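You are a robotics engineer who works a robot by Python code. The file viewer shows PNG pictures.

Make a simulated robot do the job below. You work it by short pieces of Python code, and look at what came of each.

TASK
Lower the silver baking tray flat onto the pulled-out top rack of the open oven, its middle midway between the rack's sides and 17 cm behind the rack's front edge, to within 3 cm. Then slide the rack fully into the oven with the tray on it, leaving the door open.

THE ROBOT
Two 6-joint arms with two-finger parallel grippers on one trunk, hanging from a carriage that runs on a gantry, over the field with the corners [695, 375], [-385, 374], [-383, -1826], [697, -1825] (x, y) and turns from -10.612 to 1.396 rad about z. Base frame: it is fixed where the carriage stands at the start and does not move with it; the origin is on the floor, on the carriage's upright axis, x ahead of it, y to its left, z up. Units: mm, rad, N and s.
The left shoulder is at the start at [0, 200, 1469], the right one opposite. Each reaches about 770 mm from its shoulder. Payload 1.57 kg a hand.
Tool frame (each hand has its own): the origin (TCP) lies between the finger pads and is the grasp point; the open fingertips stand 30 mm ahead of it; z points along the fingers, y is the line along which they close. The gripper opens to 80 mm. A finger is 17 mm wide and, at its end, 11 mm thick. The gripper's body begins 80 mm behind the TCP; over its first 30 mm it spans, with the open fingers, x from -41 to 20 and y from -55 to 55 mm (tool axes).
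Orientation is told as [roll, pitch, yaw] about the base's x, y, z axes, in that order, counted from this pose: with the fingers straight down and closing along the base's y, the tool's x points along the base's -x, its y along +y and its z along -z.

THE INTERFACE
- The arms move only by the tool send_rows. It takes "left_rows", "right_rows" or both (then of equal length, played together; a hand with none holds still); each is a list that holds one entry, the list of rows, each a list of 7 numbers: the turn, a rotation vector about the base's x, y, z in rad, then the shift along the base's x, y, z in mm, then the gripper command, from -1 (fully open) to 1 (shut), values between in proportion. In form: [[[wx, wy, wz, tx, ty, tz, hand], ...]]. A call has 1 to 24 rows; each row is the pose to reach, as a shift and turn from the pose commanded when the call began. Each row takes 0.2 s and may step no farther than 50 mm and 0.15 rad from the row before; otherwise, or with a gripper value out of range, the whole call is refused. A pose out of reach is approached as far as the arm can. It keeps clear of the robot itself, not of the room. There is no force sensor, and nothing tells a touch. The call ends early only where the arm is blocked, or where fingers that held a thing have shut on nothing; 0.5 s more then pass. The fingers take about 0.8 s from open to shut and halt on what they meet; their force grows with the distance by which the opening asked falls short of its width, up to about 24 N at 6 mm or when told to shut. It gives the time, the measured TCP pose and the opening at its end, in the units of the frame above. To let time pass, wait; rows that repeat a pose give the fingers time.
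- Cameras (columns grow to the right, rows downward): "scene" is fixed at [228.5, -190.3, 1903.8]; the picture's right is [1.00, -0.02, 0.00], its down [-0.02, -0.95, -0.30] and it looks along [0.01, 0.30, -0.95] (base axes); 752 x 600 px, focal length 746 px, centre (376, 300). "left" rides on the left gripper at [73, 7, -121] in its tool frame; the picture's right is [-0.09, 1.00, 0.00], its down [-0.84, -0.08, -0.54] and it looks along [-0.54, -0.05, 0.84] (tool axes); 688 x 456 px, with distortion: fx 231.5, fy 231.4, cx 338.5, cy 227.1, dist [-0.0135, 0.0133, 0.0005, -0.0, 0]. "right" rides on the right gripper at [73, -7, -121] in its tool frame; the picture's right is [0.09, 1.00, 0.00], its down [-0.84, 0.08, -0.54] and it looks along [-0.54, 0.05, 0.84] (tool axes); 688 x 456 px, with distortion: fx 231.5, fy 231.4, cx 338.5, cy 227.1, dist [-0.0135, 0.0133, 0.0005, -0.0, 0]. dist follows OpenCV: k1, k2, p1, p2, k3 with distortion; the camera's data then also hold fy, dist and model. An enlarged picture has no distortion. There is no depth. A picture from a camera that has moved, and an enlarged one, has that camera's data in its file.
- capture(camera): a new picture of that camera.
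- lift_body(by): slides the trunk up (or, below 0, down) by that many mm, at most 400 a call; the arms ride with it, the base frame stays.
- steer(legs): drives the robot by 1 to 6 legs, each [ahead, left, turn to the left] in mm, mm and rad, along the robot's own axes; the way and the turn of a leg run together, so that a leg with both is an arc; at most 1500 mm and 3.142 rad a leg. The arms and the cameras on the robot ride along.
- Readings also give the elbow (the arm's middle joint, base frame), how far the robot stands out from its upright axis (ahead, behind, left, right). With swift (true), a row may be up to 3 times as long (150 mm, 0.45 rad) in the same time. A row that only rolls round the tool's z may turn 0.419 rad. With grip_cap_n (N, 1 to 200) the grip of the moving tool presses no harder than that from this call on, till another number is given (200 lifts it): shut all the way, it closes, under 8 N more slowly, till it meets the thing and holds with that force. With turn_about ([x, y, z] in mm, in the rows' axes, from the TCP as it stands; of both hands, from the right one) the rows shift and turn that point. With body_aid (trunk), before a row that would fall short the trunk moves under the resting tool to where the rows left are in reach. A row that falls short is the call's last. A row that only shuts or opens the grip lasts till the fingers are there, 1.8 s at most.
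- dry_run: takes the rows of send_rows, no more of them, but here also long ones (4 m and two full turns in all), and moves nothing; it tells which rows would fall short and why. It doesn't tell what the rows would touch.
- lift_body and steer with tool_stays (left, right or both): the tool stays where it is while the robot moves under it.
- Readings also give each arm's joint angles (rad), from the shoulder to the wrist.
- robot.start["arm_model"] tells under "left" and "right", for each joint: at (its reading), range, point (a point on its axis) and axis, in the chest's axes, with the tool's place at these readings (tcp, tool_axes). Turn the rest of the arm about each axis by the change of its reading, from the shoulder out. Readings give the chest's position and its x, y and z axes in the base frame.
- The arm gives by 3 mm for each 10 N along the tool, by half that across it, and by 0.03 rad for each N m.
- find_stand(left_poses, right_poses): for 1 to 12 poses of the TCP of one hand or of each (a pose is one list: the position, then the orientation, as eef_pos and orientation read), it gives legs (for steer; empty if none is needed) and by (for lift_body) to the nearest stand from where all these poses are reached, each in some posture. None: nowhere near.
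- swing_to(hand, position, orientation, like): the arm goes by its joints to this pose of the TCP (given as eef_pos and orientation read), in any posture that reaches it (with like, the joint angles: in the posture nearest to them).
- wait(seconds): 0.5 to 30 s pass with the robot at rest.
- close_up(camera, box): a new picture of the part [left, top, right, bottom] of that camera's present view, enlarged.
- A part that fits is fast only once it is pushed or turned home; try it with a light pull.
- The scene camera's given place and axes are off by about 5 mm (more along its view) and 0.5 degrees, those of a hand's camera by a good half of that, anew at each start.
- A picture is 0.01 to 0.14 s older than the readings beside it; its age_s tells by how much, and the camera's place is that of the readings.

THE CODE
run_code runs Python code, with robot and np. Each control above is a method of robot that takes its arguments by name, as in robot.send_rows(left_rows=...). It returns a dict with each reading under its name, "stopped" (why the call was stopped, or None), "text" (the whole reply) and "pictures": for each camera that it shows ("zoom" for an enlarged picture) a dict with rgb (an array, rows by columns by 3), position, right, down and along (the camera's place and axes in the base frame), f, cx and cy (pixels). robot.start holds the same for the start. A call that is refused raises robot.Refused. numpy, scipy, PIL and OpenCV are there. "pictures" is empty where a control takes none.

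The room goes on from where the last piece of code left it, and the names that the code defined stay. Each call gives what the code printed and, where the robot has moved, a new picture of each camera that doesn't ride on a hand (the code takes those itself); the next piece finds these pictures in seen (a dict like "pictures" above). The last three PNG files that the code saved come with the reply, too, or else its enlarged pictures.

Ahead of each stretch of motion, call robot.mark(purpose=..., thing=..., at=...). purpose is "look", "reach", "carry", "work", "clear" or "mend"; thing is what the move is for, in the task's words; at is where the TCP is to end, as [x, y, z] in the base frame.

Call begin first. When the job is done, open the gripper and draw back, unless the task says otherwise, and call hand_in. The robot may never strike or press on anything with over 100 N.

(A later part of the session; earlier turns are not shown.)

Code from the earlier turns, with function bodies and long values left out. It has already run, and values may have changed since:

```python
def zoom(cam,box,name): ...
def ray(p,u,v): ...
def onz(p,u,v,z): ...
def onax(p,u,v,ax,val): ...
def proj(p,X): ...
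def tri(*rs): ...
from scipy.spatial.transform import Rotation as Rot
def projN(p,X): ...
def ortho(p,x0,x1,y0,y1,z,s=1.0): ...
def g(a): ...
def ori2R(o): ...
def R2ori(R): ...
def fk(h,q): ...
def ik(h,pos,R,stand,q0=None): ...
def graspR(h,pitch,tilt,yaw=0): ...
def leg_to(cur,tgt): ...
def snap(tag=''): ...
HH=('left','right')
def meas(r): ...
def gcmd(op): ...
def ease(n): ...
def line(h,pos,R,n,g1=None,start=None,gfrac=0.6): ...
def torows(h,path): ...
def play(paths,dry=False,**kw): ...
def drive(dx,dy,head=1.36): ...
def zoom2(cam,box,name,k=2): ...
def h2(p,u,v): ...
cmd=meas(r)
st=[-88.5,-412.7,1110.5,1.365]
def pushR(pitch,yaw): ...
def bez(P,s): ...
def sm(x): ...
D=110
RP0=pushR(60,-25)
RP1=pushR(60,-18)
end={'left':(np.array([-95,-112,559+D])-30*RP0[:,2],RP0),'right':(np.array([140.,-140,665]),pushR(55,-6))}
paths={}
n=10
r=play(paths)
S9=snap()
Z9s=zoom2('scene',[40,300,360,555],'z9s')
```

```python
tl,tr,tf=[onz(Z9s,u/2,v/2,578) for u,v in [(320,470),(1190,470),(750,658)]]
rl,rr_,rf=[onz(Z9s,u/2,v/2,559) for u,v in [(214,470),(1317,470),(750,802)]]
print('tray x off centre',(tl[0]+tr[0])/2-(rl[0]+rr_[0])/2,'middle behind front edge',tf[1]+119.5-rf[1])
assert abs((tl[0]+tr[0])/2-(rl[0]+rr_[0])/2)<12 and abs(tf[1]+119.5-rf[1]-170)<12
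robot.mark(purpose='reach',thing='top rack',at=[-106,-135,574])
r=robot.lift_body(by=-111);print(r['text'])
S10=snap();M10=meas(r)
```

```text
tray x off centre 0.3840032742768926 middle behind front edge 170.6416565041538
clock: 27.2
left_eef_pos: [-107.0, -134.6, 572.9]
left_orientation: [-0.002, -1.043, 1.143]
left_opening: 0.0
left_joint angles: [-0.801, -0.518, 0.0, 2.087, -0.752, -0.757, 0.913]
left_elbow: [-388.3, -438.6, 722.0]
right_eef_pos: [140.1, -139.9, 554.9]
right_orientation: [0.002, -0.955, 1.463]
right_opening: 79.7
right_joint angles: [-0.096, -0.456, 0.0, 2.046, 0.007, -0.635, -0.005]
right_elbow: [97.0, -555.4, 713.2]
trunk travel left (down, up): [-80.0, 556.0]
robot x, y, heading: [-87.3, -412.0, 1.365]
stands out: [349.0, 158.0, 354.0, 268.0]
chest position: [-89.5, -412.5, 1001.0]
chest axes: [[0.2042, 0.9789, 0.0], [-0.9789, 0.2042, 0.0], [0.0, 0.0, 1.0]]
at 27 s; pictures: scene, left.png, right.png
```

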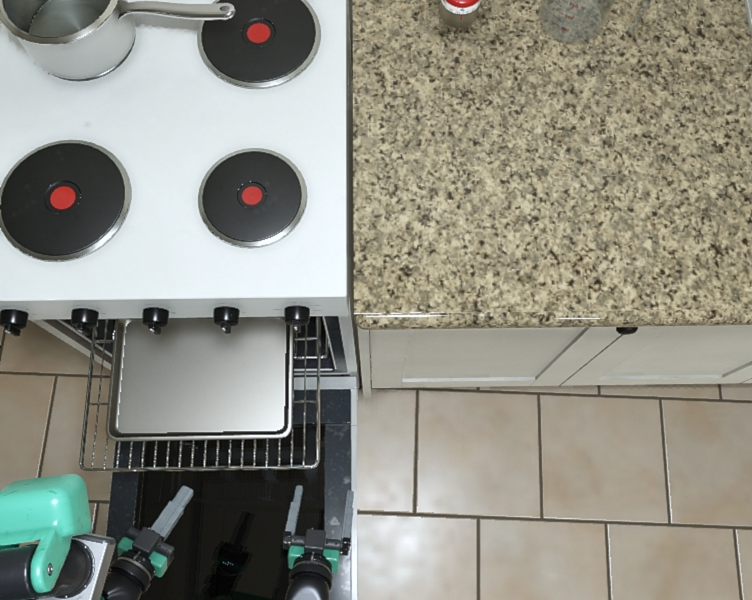

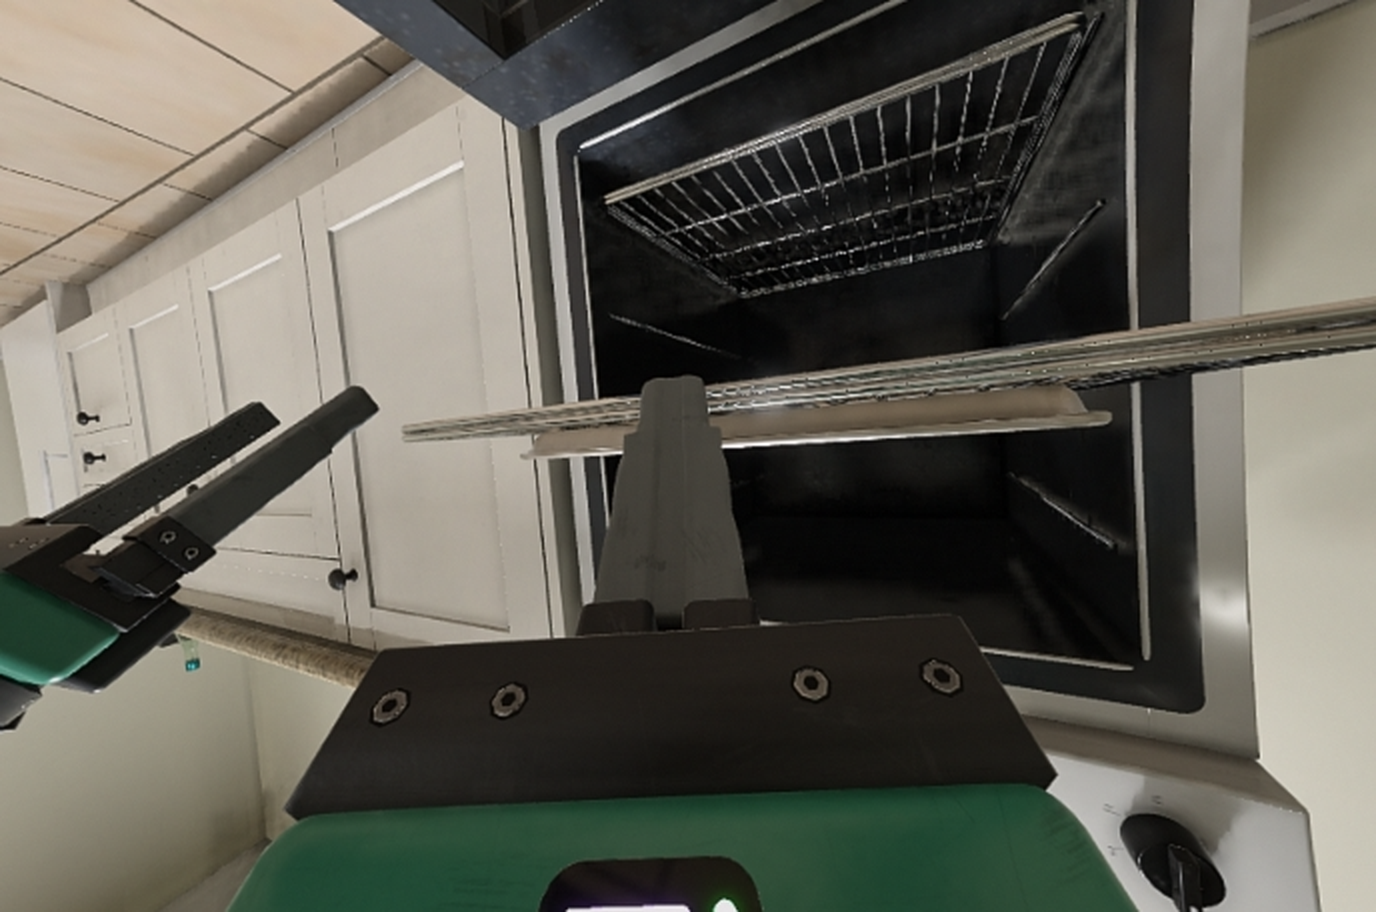

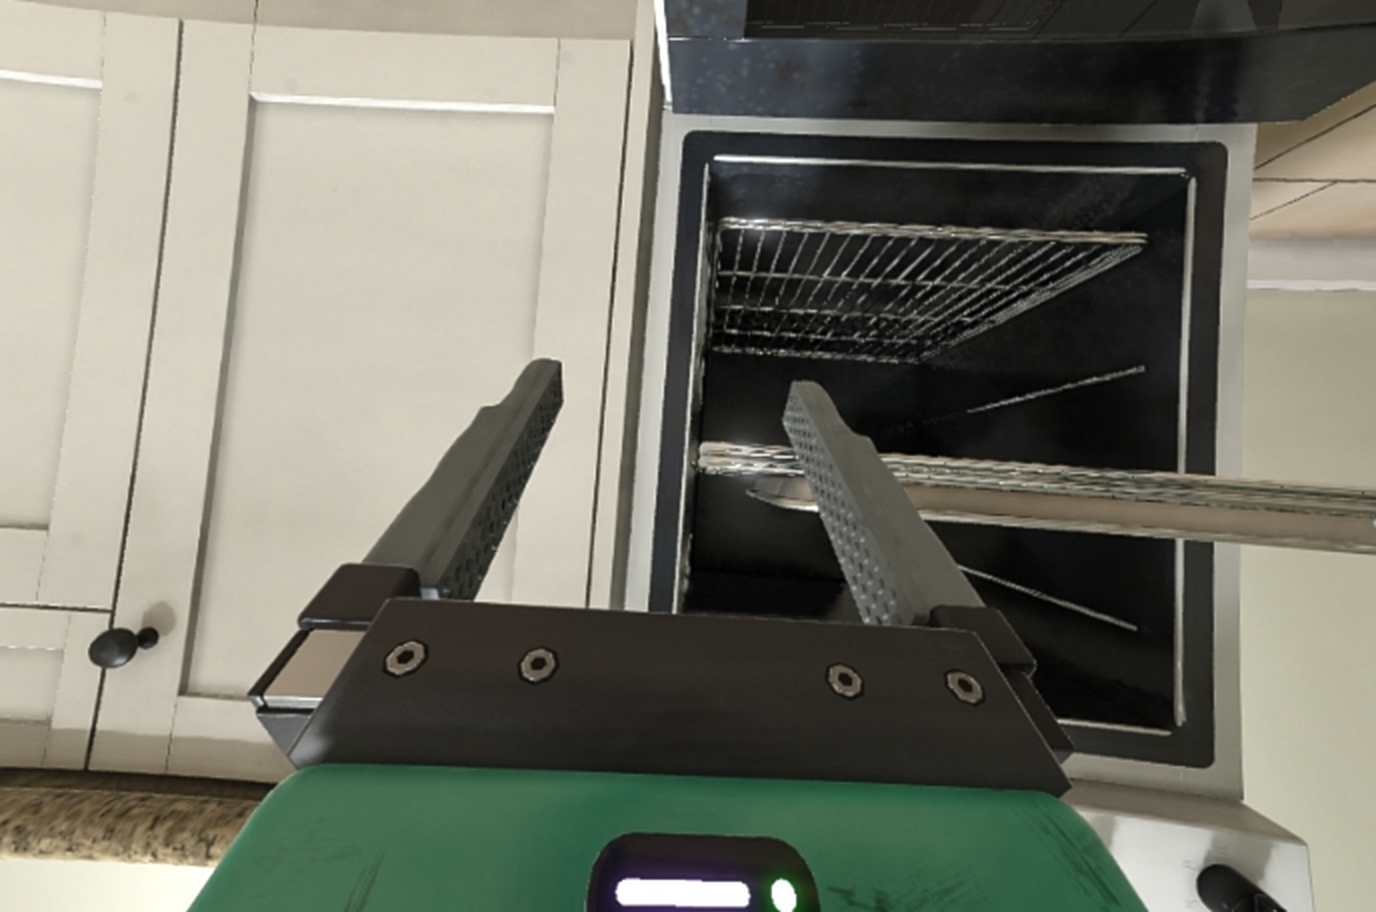

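```python
def yz(*rs):
    A=[];b=[]
    for o,d in rs:
        n=np.array([-d[2],d[1]]);n/=np.linalg.norm(n);A.append(n);b.append(n@o[1:])
    return np.linalg.lstsq(np.array(A),np.array(b),rcond=None)[0]
print('top front (left cam)',yz(h2(S9['left'],800,90),h2(S10['left'],800,387)))
print('top front (right cam)',yz(h2(S9['right'],1000,223),h2(S10['right'],1000,474)))
print('lower front (left cam)',yz(h2(S9['left'],700,44),h2(S10['left'],750,146)))
print('lower front (right cam)',yz(h2(S9['right'],950,125),h2(S10['right'],950,232)))
print('scene lower front',onz(Z9s,1280/2,271/2,309),'top',onz(Z9s,1200/2,787/2,559))
cmd=meas(r)
tip0=cmd['left'][0]+30*cmd['left'][1][:,2];print(tip0)
def pushpath(yend,n=17):
    v=np.r_[0.45,0.7,0.7,0.75,0.9,np.ones(n-10),0.9,0.7,0.5,0.3,0.15];s=np.cumsum(v)/v.sum()
    w=Rot.from_matrix(RP1@cmd['left'][1].T).as_rotvec();out=[]
    for si in s:
        R=Rot.from_rotvec(w*si).as_matrix()@cmd['left'][1]
        t=np.array([tip0[0],tip0[1]+(yend-tip0[1])*si,558.5]);out.append((t-30*R[:,2],R,1.0))
    return out
pa=pushpath(171);q=None
for p,R,_ in pa:
    q,e,el,wr=ik('left',p,R,[st[0],st[1],1000.5,st[3]],q);print((p+30*R[:,2]).round(0),q.round(2),e,wr.round(0),el.round(0))
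d=play({'left':pa},dry=True)
```

```text
top front (left cam) [-75.869 556.931]
top front (right cam) [-77.118 555.175]
lower front (left cam) [180.526 303.053]
lower front (right cam) [182.78  302.508]
scene lower front [ 95.613 185.87  309.   ] top [ 88.124 -71.107 559.   ]
[ -96.193 -111.043  557.791]
[ -96. -101.  558.] [-0.74 -0.5   0.    2.08 -0.7  -0.73  0.84] 0.0 [-187. -302.  687.] [-378. -440.  719.]
[-96. -86. 558.] [-0.65 -0.47  0.    2.06 -0.61 -0.69  0.73] 0.0 [-186. -287.  687.] [-364. -442.  715.]
[-96. -71. 558.] [-0.58 -0.43  0.    2.04 -0.53 -0.67  0.63] 0.0 [-185. -273.  687.] [-352. -440.  711.]
[-96. -55. 558.] [-0.51 -0.39  0.    2.01 -0.45 -0.65  0.53] 0.0 [-183. -257.  687.] [-339. -435.  708.]
[-96. -35. 558.] [-0.45 -0.34  0.    1.98 -0.37 -0.64  0.43] 0.0 [-182. -239.  687.] [-326. -427.  704.]
[-96. -14. 558.] [-0.39 -0.28  0.    1.93 -0.3  -0.64  0.34] 0.0 [-180. -218.  687.] [-312. -414.  700.]
[-96.   8. 558.] [-0.34 -0.22  0.    1.88 -0.24 -0.64  0.27] 0.0 [-178. -197.  687.] [-301. -400.  698.]
[-96.  29. 558.] [-0.3  -0.16  0.    1.83 -0.19 -0.64  0.22] 0.0 [-176. -176.  686.] [-291. -384.  696.]
[-96.  51. 558.] [-0.26 -0.09  0.    1.76 -0.15 -0.63  0.17] 0.0 [-175. -155.  686.] [-281. -367.  696.]
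[-96.  73. 558.] [-0.23 -0.03  0.    1.7  -0.12 -0.63  0.14] 0.0 [-173. -134.  686.] [-273. -349.  697.]
[-96.  94. 558.] [-0.21  0.04  0.    1.62 -0.1  -0.62  0.11] 0.0 [-171. -113.  686.] [-266. -331.  699.]
[-96. 116. 558.] [-0.18  0.11  0.    1.54 -0.08 -0.6   0.09] 0.0 [-169.  -92.  686.] [-259. -312.  703.]
[-96. 135. 558.] [-0.17  0.17  0.    1.45 -0.07 -0.58  0.08] 0.0 [-167.  -74.  686.] [-253. -294.  707.]
[-96. 150. 558.] [-0.15  0.22  0.    1.38 -0.06 -0.56  0.07] 0.0 [-166.  -59.  686.] [-249. -280.  712.]
[-96. 161. 558.] [-0.15  0.26  0.    1.33 -0.06 -0.54  0.06] 0.0 [-165.  -48.  686.] [-246. -270.  716.]
[-96. 168. 558.] [-0.14  0.28  0.    1.3  -0.05 -0.53  0.06] 0.0 [-165.  -42.  686.] [-245. -263.  718.]
[-96. 171. 558.] [-0.14  0.29  0.    1.28 -0.05 -0.52  0.06] 0.0 [-164.  -39.  686.] [-244. -260.  720.]
every row is in reach
at 27 s; pictures: scene
```

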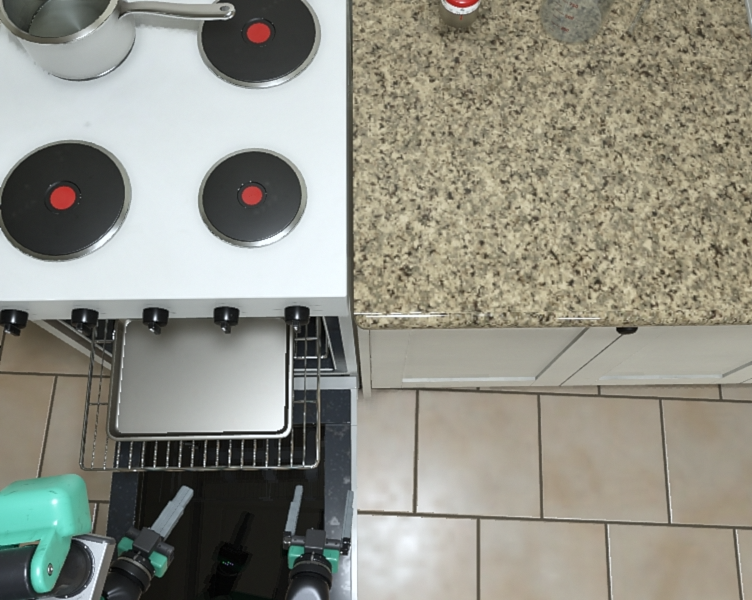

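```python
pa=[(p+np.array([0,0,-1.5]),R,g_) for p,R,g_ in pushpath(178)]
robot.mark(purpose='work',thing='top rack',at=[float(v) for v in pa[-1][0]])
r=play({'left':pa})
S11=snap();M11=meas(r)
print(M11['left'][0]+30*M11['left'][1][:,2],S11['left']['position'],cmd['left'][0]+cmd['left'][1]@np.array([73,7,-121]))
Z11s=zoom2('scene',[40,300,360,555],'z11s')
```

```text
clock: 30.9
left_eef_pos: [-103.9, 149.0, 572.0]
left_orientation: [-0.011, -1.048, 1.259]
left_opening: 0.0
left_joint angles: [-0.131, 0.307, 0.0, 1.248, -0.023, -0.508, 0.031]
left_elbow: [-245.1, -256.2, 720.7]
right_eef_pos: [140.6, -139.9, 554.6]
right_orientation: [0.002, -0.954, 1.463]
right_opening: 79.7
right_joint angles: [-0.096, -0.454, 0.0, 2.044, 0.007, -0.634, -0.007]
right_elbow: [97.0, -555.4, 713.2]
left joints allow a turn about the tool's z of: [2.967, -2.967]
trunk travel left (down, up): [-80.0, 556.0]
robot x, y, heading: [-87.3, -412.1, 1.365]
stands out: [578.0, 160.0, 270.0, 269.0]
chest position: [-89.0, -414.3, 1000.3]
chest axes: [[0.2042, 0.9789, -0.0009], [-0.9789, 0.2042, -0.0002], [0.0, 0.0009, 1.0]]
left meas-cmd [ 0.322 -4.291  0.   ] [-0.001 -0.005 -0.007]
[-95.613 173.637 557.022] [-155.3   14.5  569.3] [-154.54   21.08  569.28]
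at 31 s; pictures: scene, left.png, right.png, z11s.png
```

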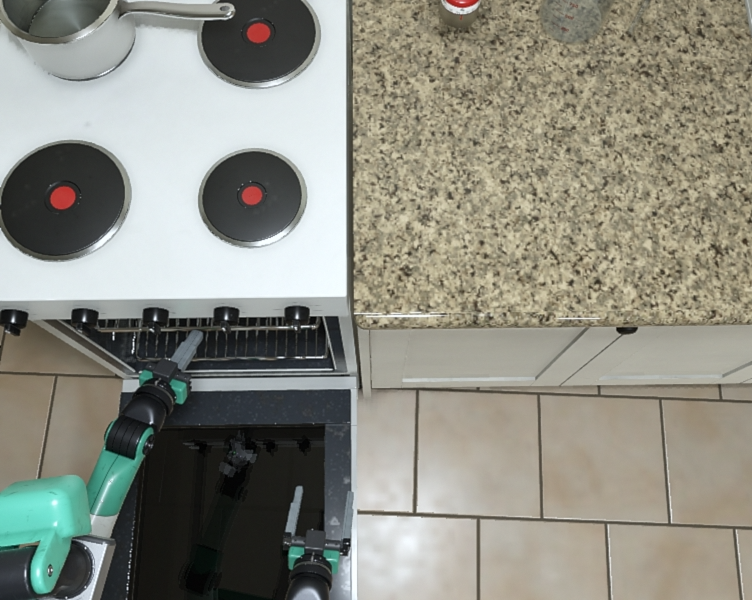

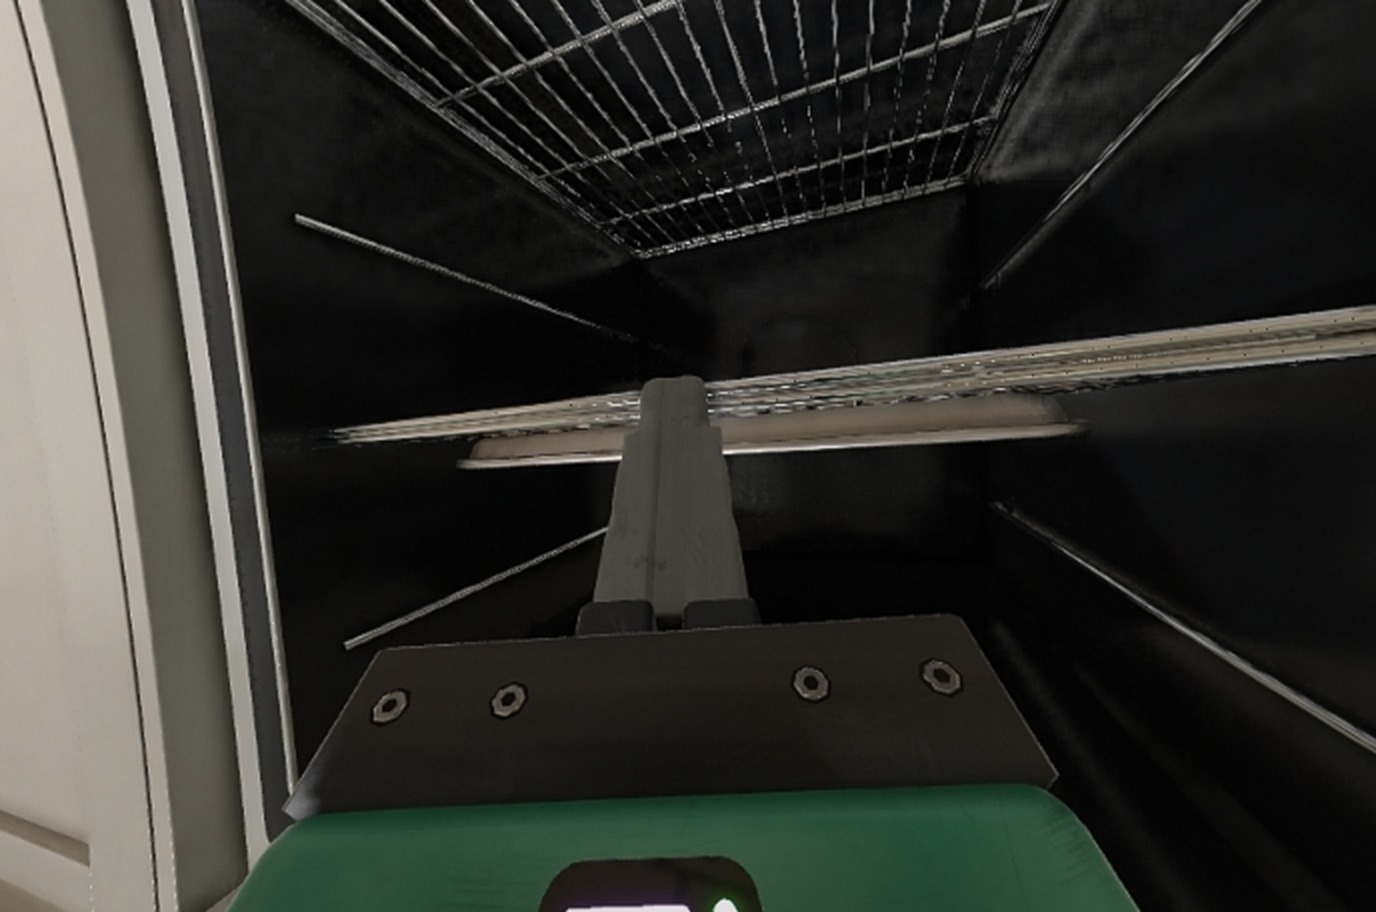

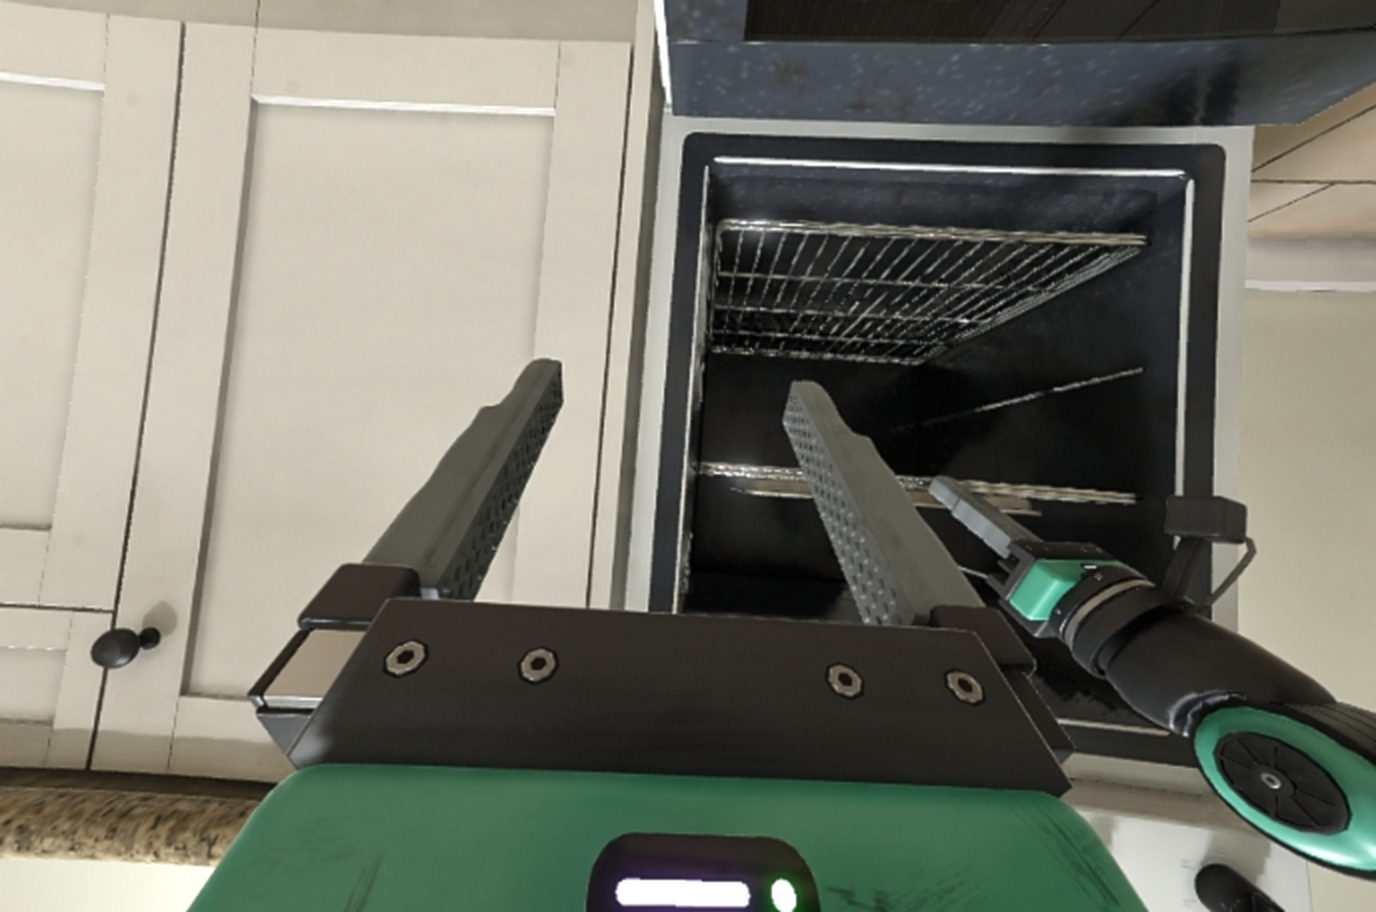

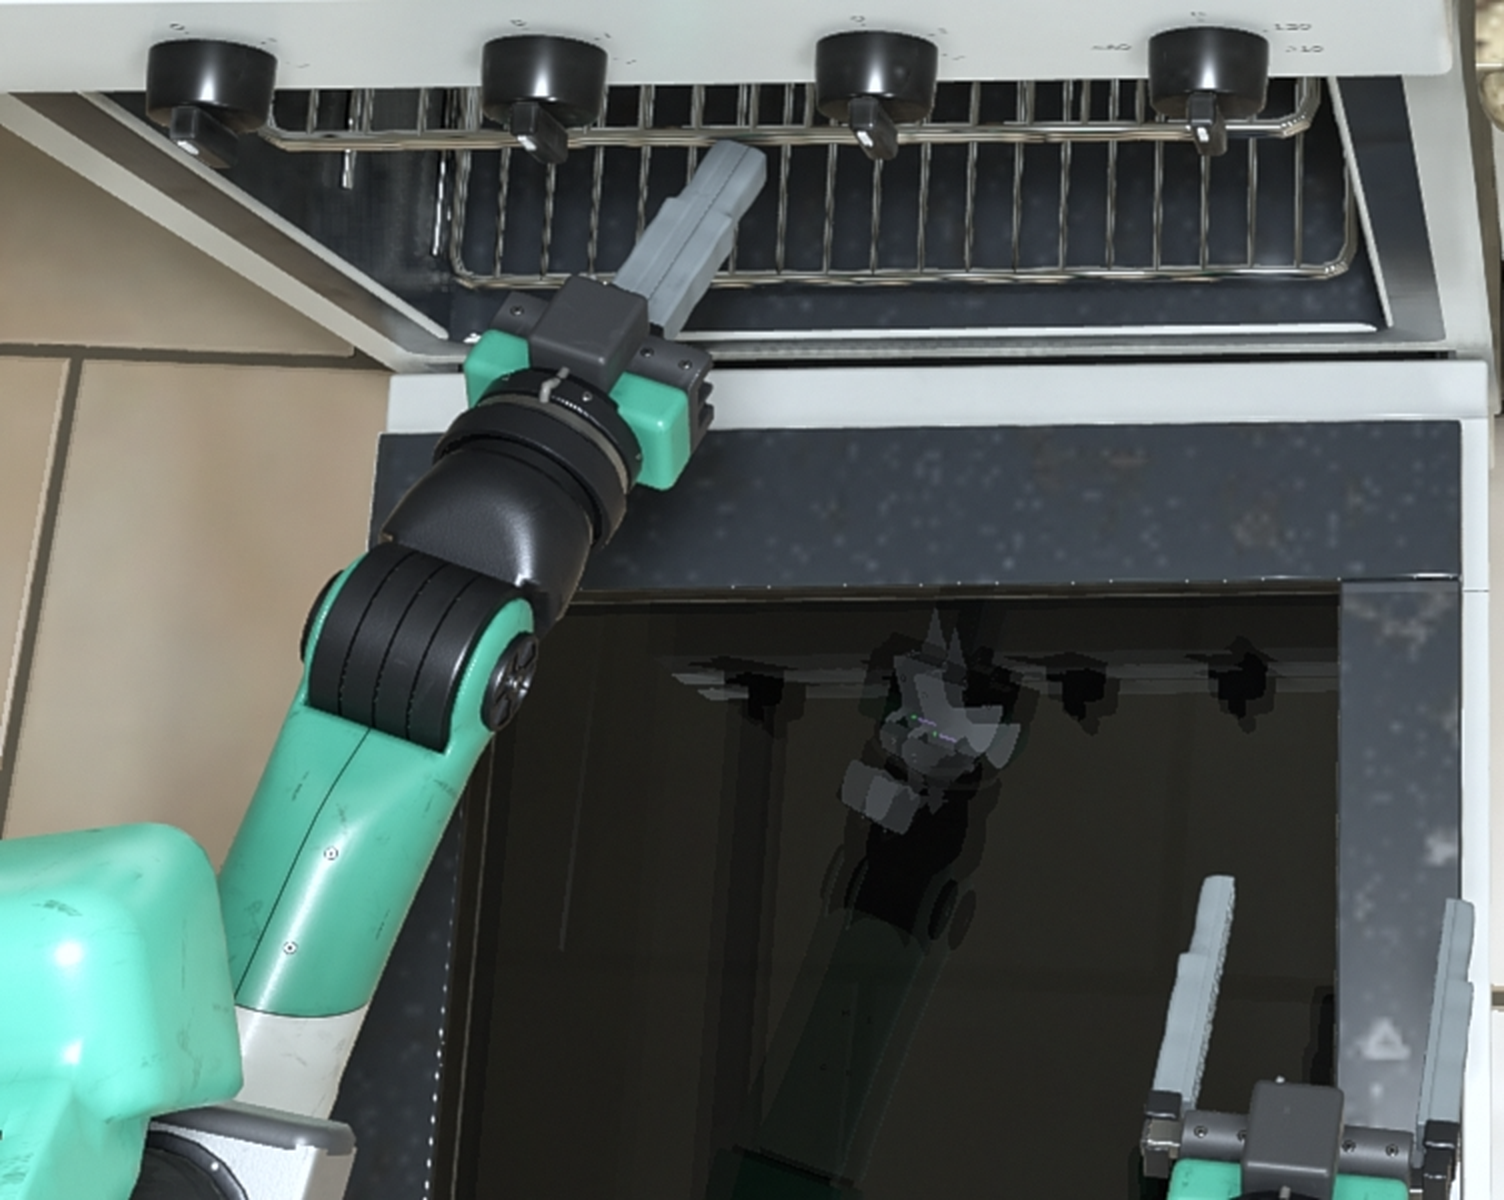

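```python
a=onz(Z11s,1000/2,133/2,556);b=onz(Z11s,1000/2,275/2,303)
print('top front',a,'lower front',b)
assert a[1]>b[1]-4
Rb=pushR(60,-22);pb=np.array([-100,-50,590.])-30*Rb[:,2]
pa=line('left',pb,Rb,8);pa=[(p,R,1.0 if i<2 else -1.0) for i,(p,R,_) in enumerate(pa)]
d=play({'left':pa},dry=True);assert 'every row is in reach' in d['text']
robot.mark(purpose='clear',thing='top rack',at=[float(v) for v in pb])
r=play({'left':pa})
S12=snap();M12=meas(r)
Z12s=zoom2('scene',[40,300,360,555],'z12s')
```

```text
top front [  4.152 185.84  556.   ] lower front [-35.703 187.608 303.   ]
every row is in reach
clock: 33.1
left_eef_pos: [-109.8, -75.8, 605.5]
left_orientation: [0.007, -1.05, 1.18]
left_opening: 79.8
left_joint angles: [-0.511, -0.384, 0.0, 2.14, -0.419, -0.773, 0.475]
left_elbow: [-336.1, -432.9, 708.1]
right_eef_pos: [141.1, -139.4, 555.2]
right_orientation: [0.002, -0.955, 1.463]
right_opening: 79.7
right_joint angles: [-0.096, -0.454, 0.0, 2.044, 0.007, -0.634, -0.007]
right_elbow: [97.0, -555.4, 713.2]
left joints allow a turn about the tool's z of: [3.491, -2.443]
trunk travel left (down, up): [-80.0, 556.0]
robot x, y, heading: [-87.3, -412.0, 1.365]
stands out: [366.0, 158.0, 302.0, 268.0]
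chest position: [-89.1, -413.2, 1000.3]
chest axes: [[0.2042, 0.9789, 0.0], [-0.9789, 0.2042, 0.0], [0.0, 0.0, 1.0]]
left meas-cmd [-0.067 -1.711  0.5  ] [ 0.004  0.002 -0.001]
at 33 s; pictures: scene, left.png, right.png, z12s.png
```

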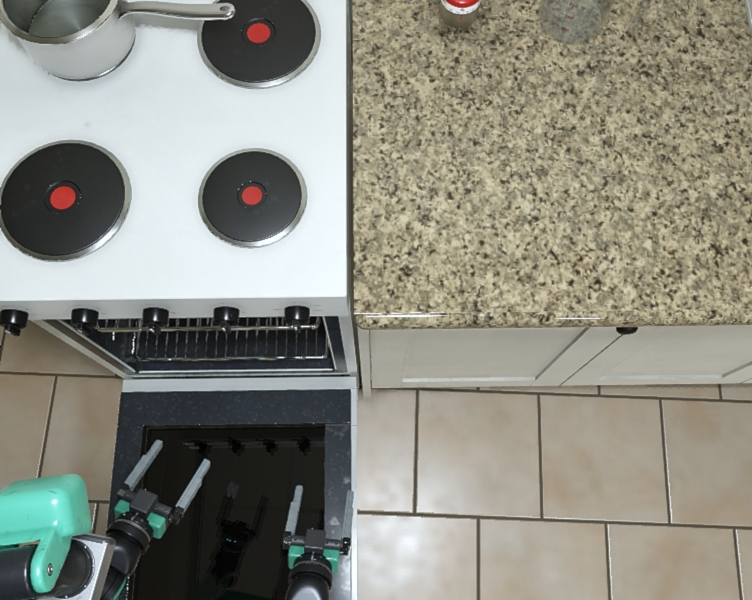

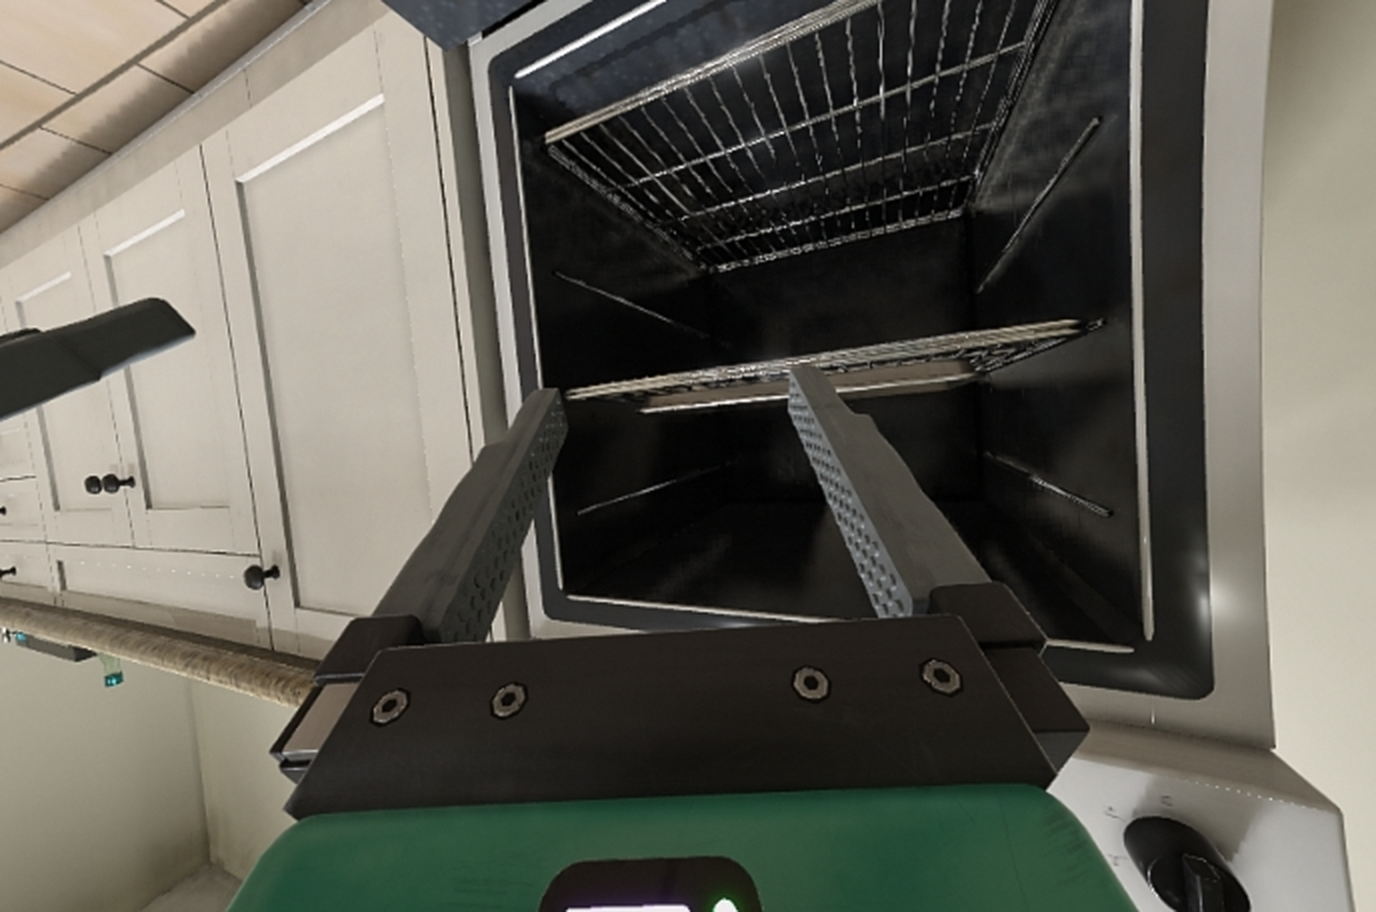

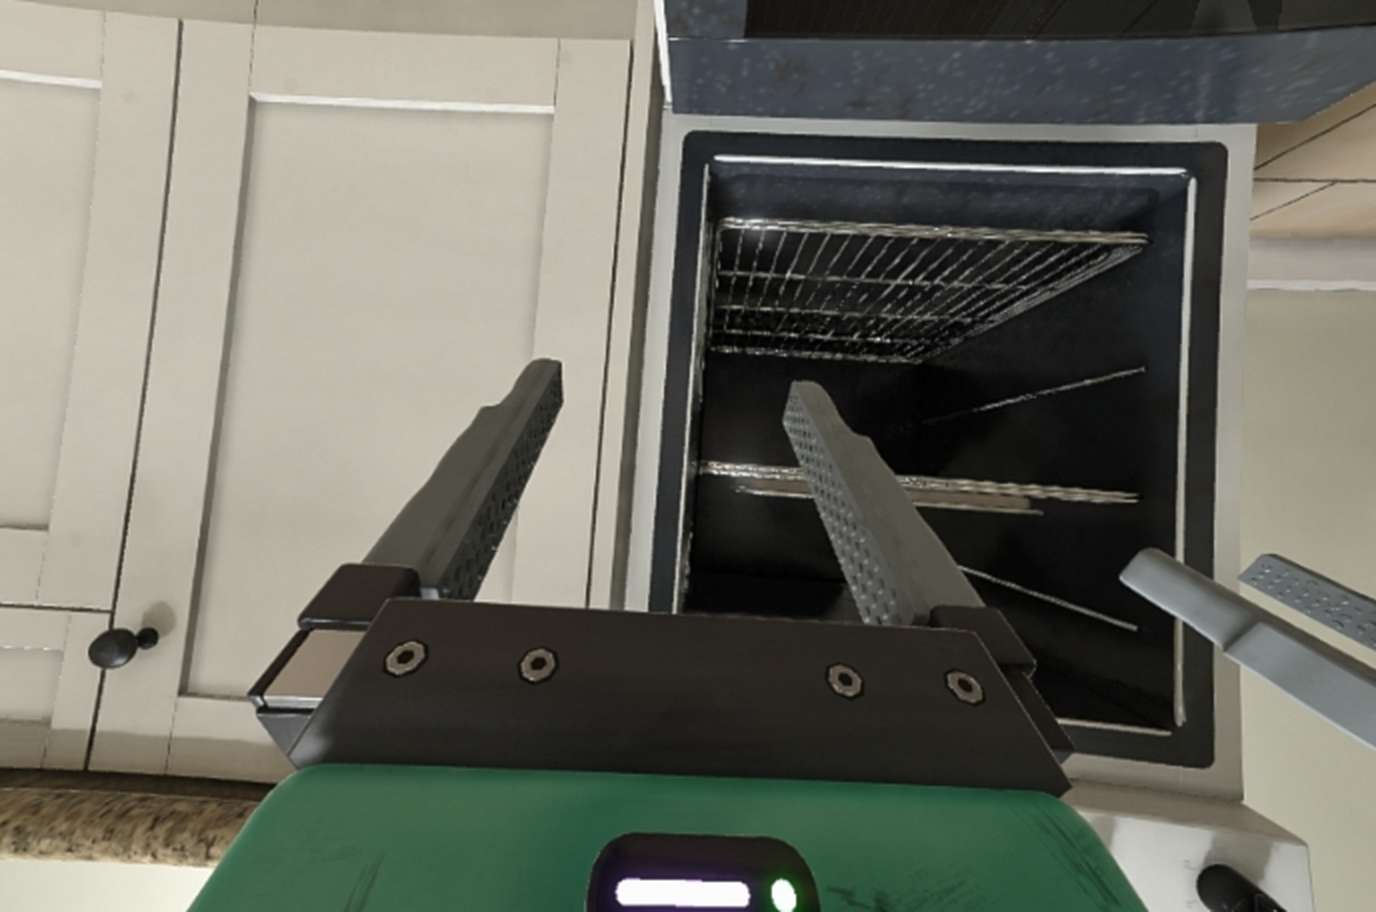

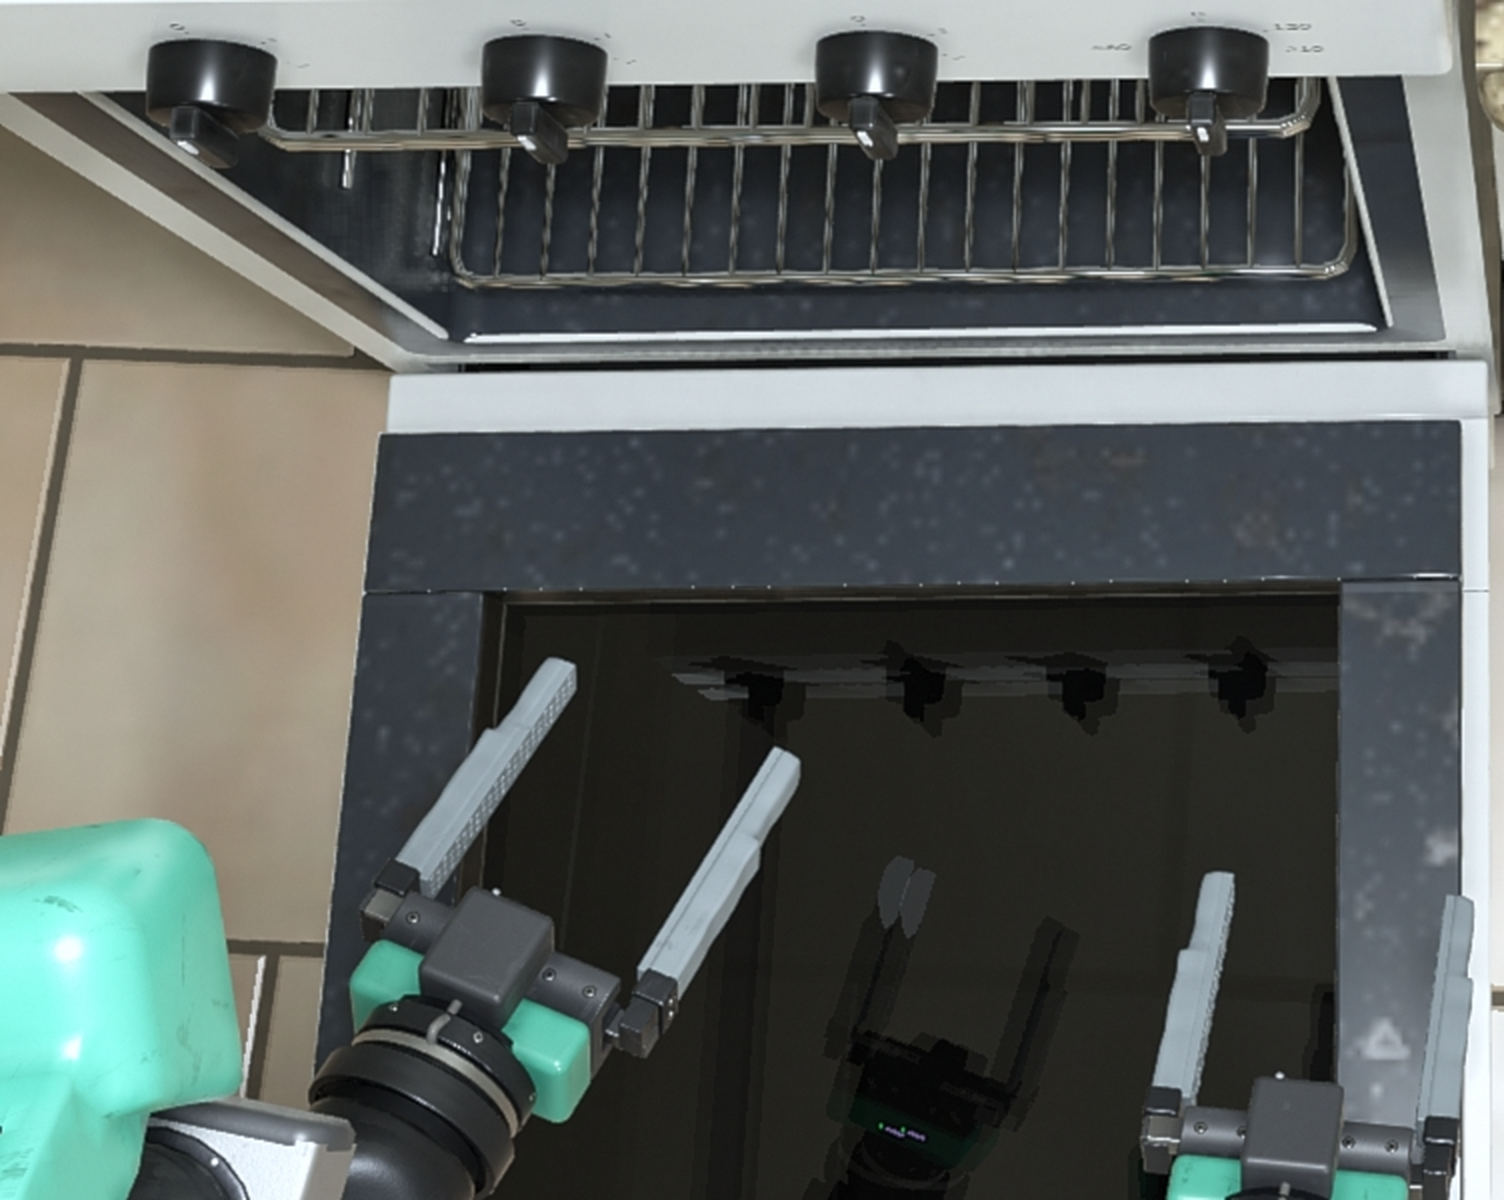

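```python
print('tray left corner before',tri(h2(S9['left'],1107,135),h2(Z9s,314,625))[0],' silhouettes before',onax(S10['left'],1111/2,417/2,0,-245),onax(S10['left'],521/2,457/2,0,75))
print('silhouettes after ',onax(S11['left'],1089/2,427/2,0,-245),onax(S11['left'],457/2,464/2,0,75))
def outline(cx,cy,z,a=165,b=119.5,rad=22):
    pts=[]
    for k,(sx,sy) in enumerate([(1,1),(-1,1),(-1,-1),(1,-1)]):
        for t in np.linspace(k*np.pi/2,(k+1)*np.pi/2,8): pts.append([cx+sx*(a-rad)+rad*np.cos(t),cy+sy*(b-rad)+rad*np.sin(t),z])
    return np.array(pts)
for nm,p,cy in (('before left',S10['left'],-79.5+170),('after left',S11['left'],177.5+170),('after right',S12['right'],177.5+170),('final left',S12['left'],177.5+170)):
    u=projN(p,outline(-80,cy,579))*2;print(nm,'predicted tray ends',u[:,0].min().round(),u[:,0].max().round())
print('seen: before left 521..1111, after left 457..1089, after right 735..1043, final left 638..983')
print('rack front now',onz(Z12s,500,133/2,556))
```

```text
tray left corner before [-244.156   -7.119  576.522]  silhouettes before [-245.      -3.27   578.866] [ 75.    -24.862 579.367]
silhouettes after  [-245.     253.289  579.866] [ 75.    231.259 578.684]
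before left predicted tray ends 520.0 1117.0
after left predicted tray ends 457.0 1098.0
after right predicted tray ends 731.0 1048.0
final left predicted tray ends 635.0 989.0
seen: before left 521..1111, after left 457..1089, after right 735..1043, final left 638..983
rack front now [  4.152 185.84  556.   ]
at 33 s; pictures: none, as the robot has not moved
```

Request:
hand_in()

```text
Handed in.
```

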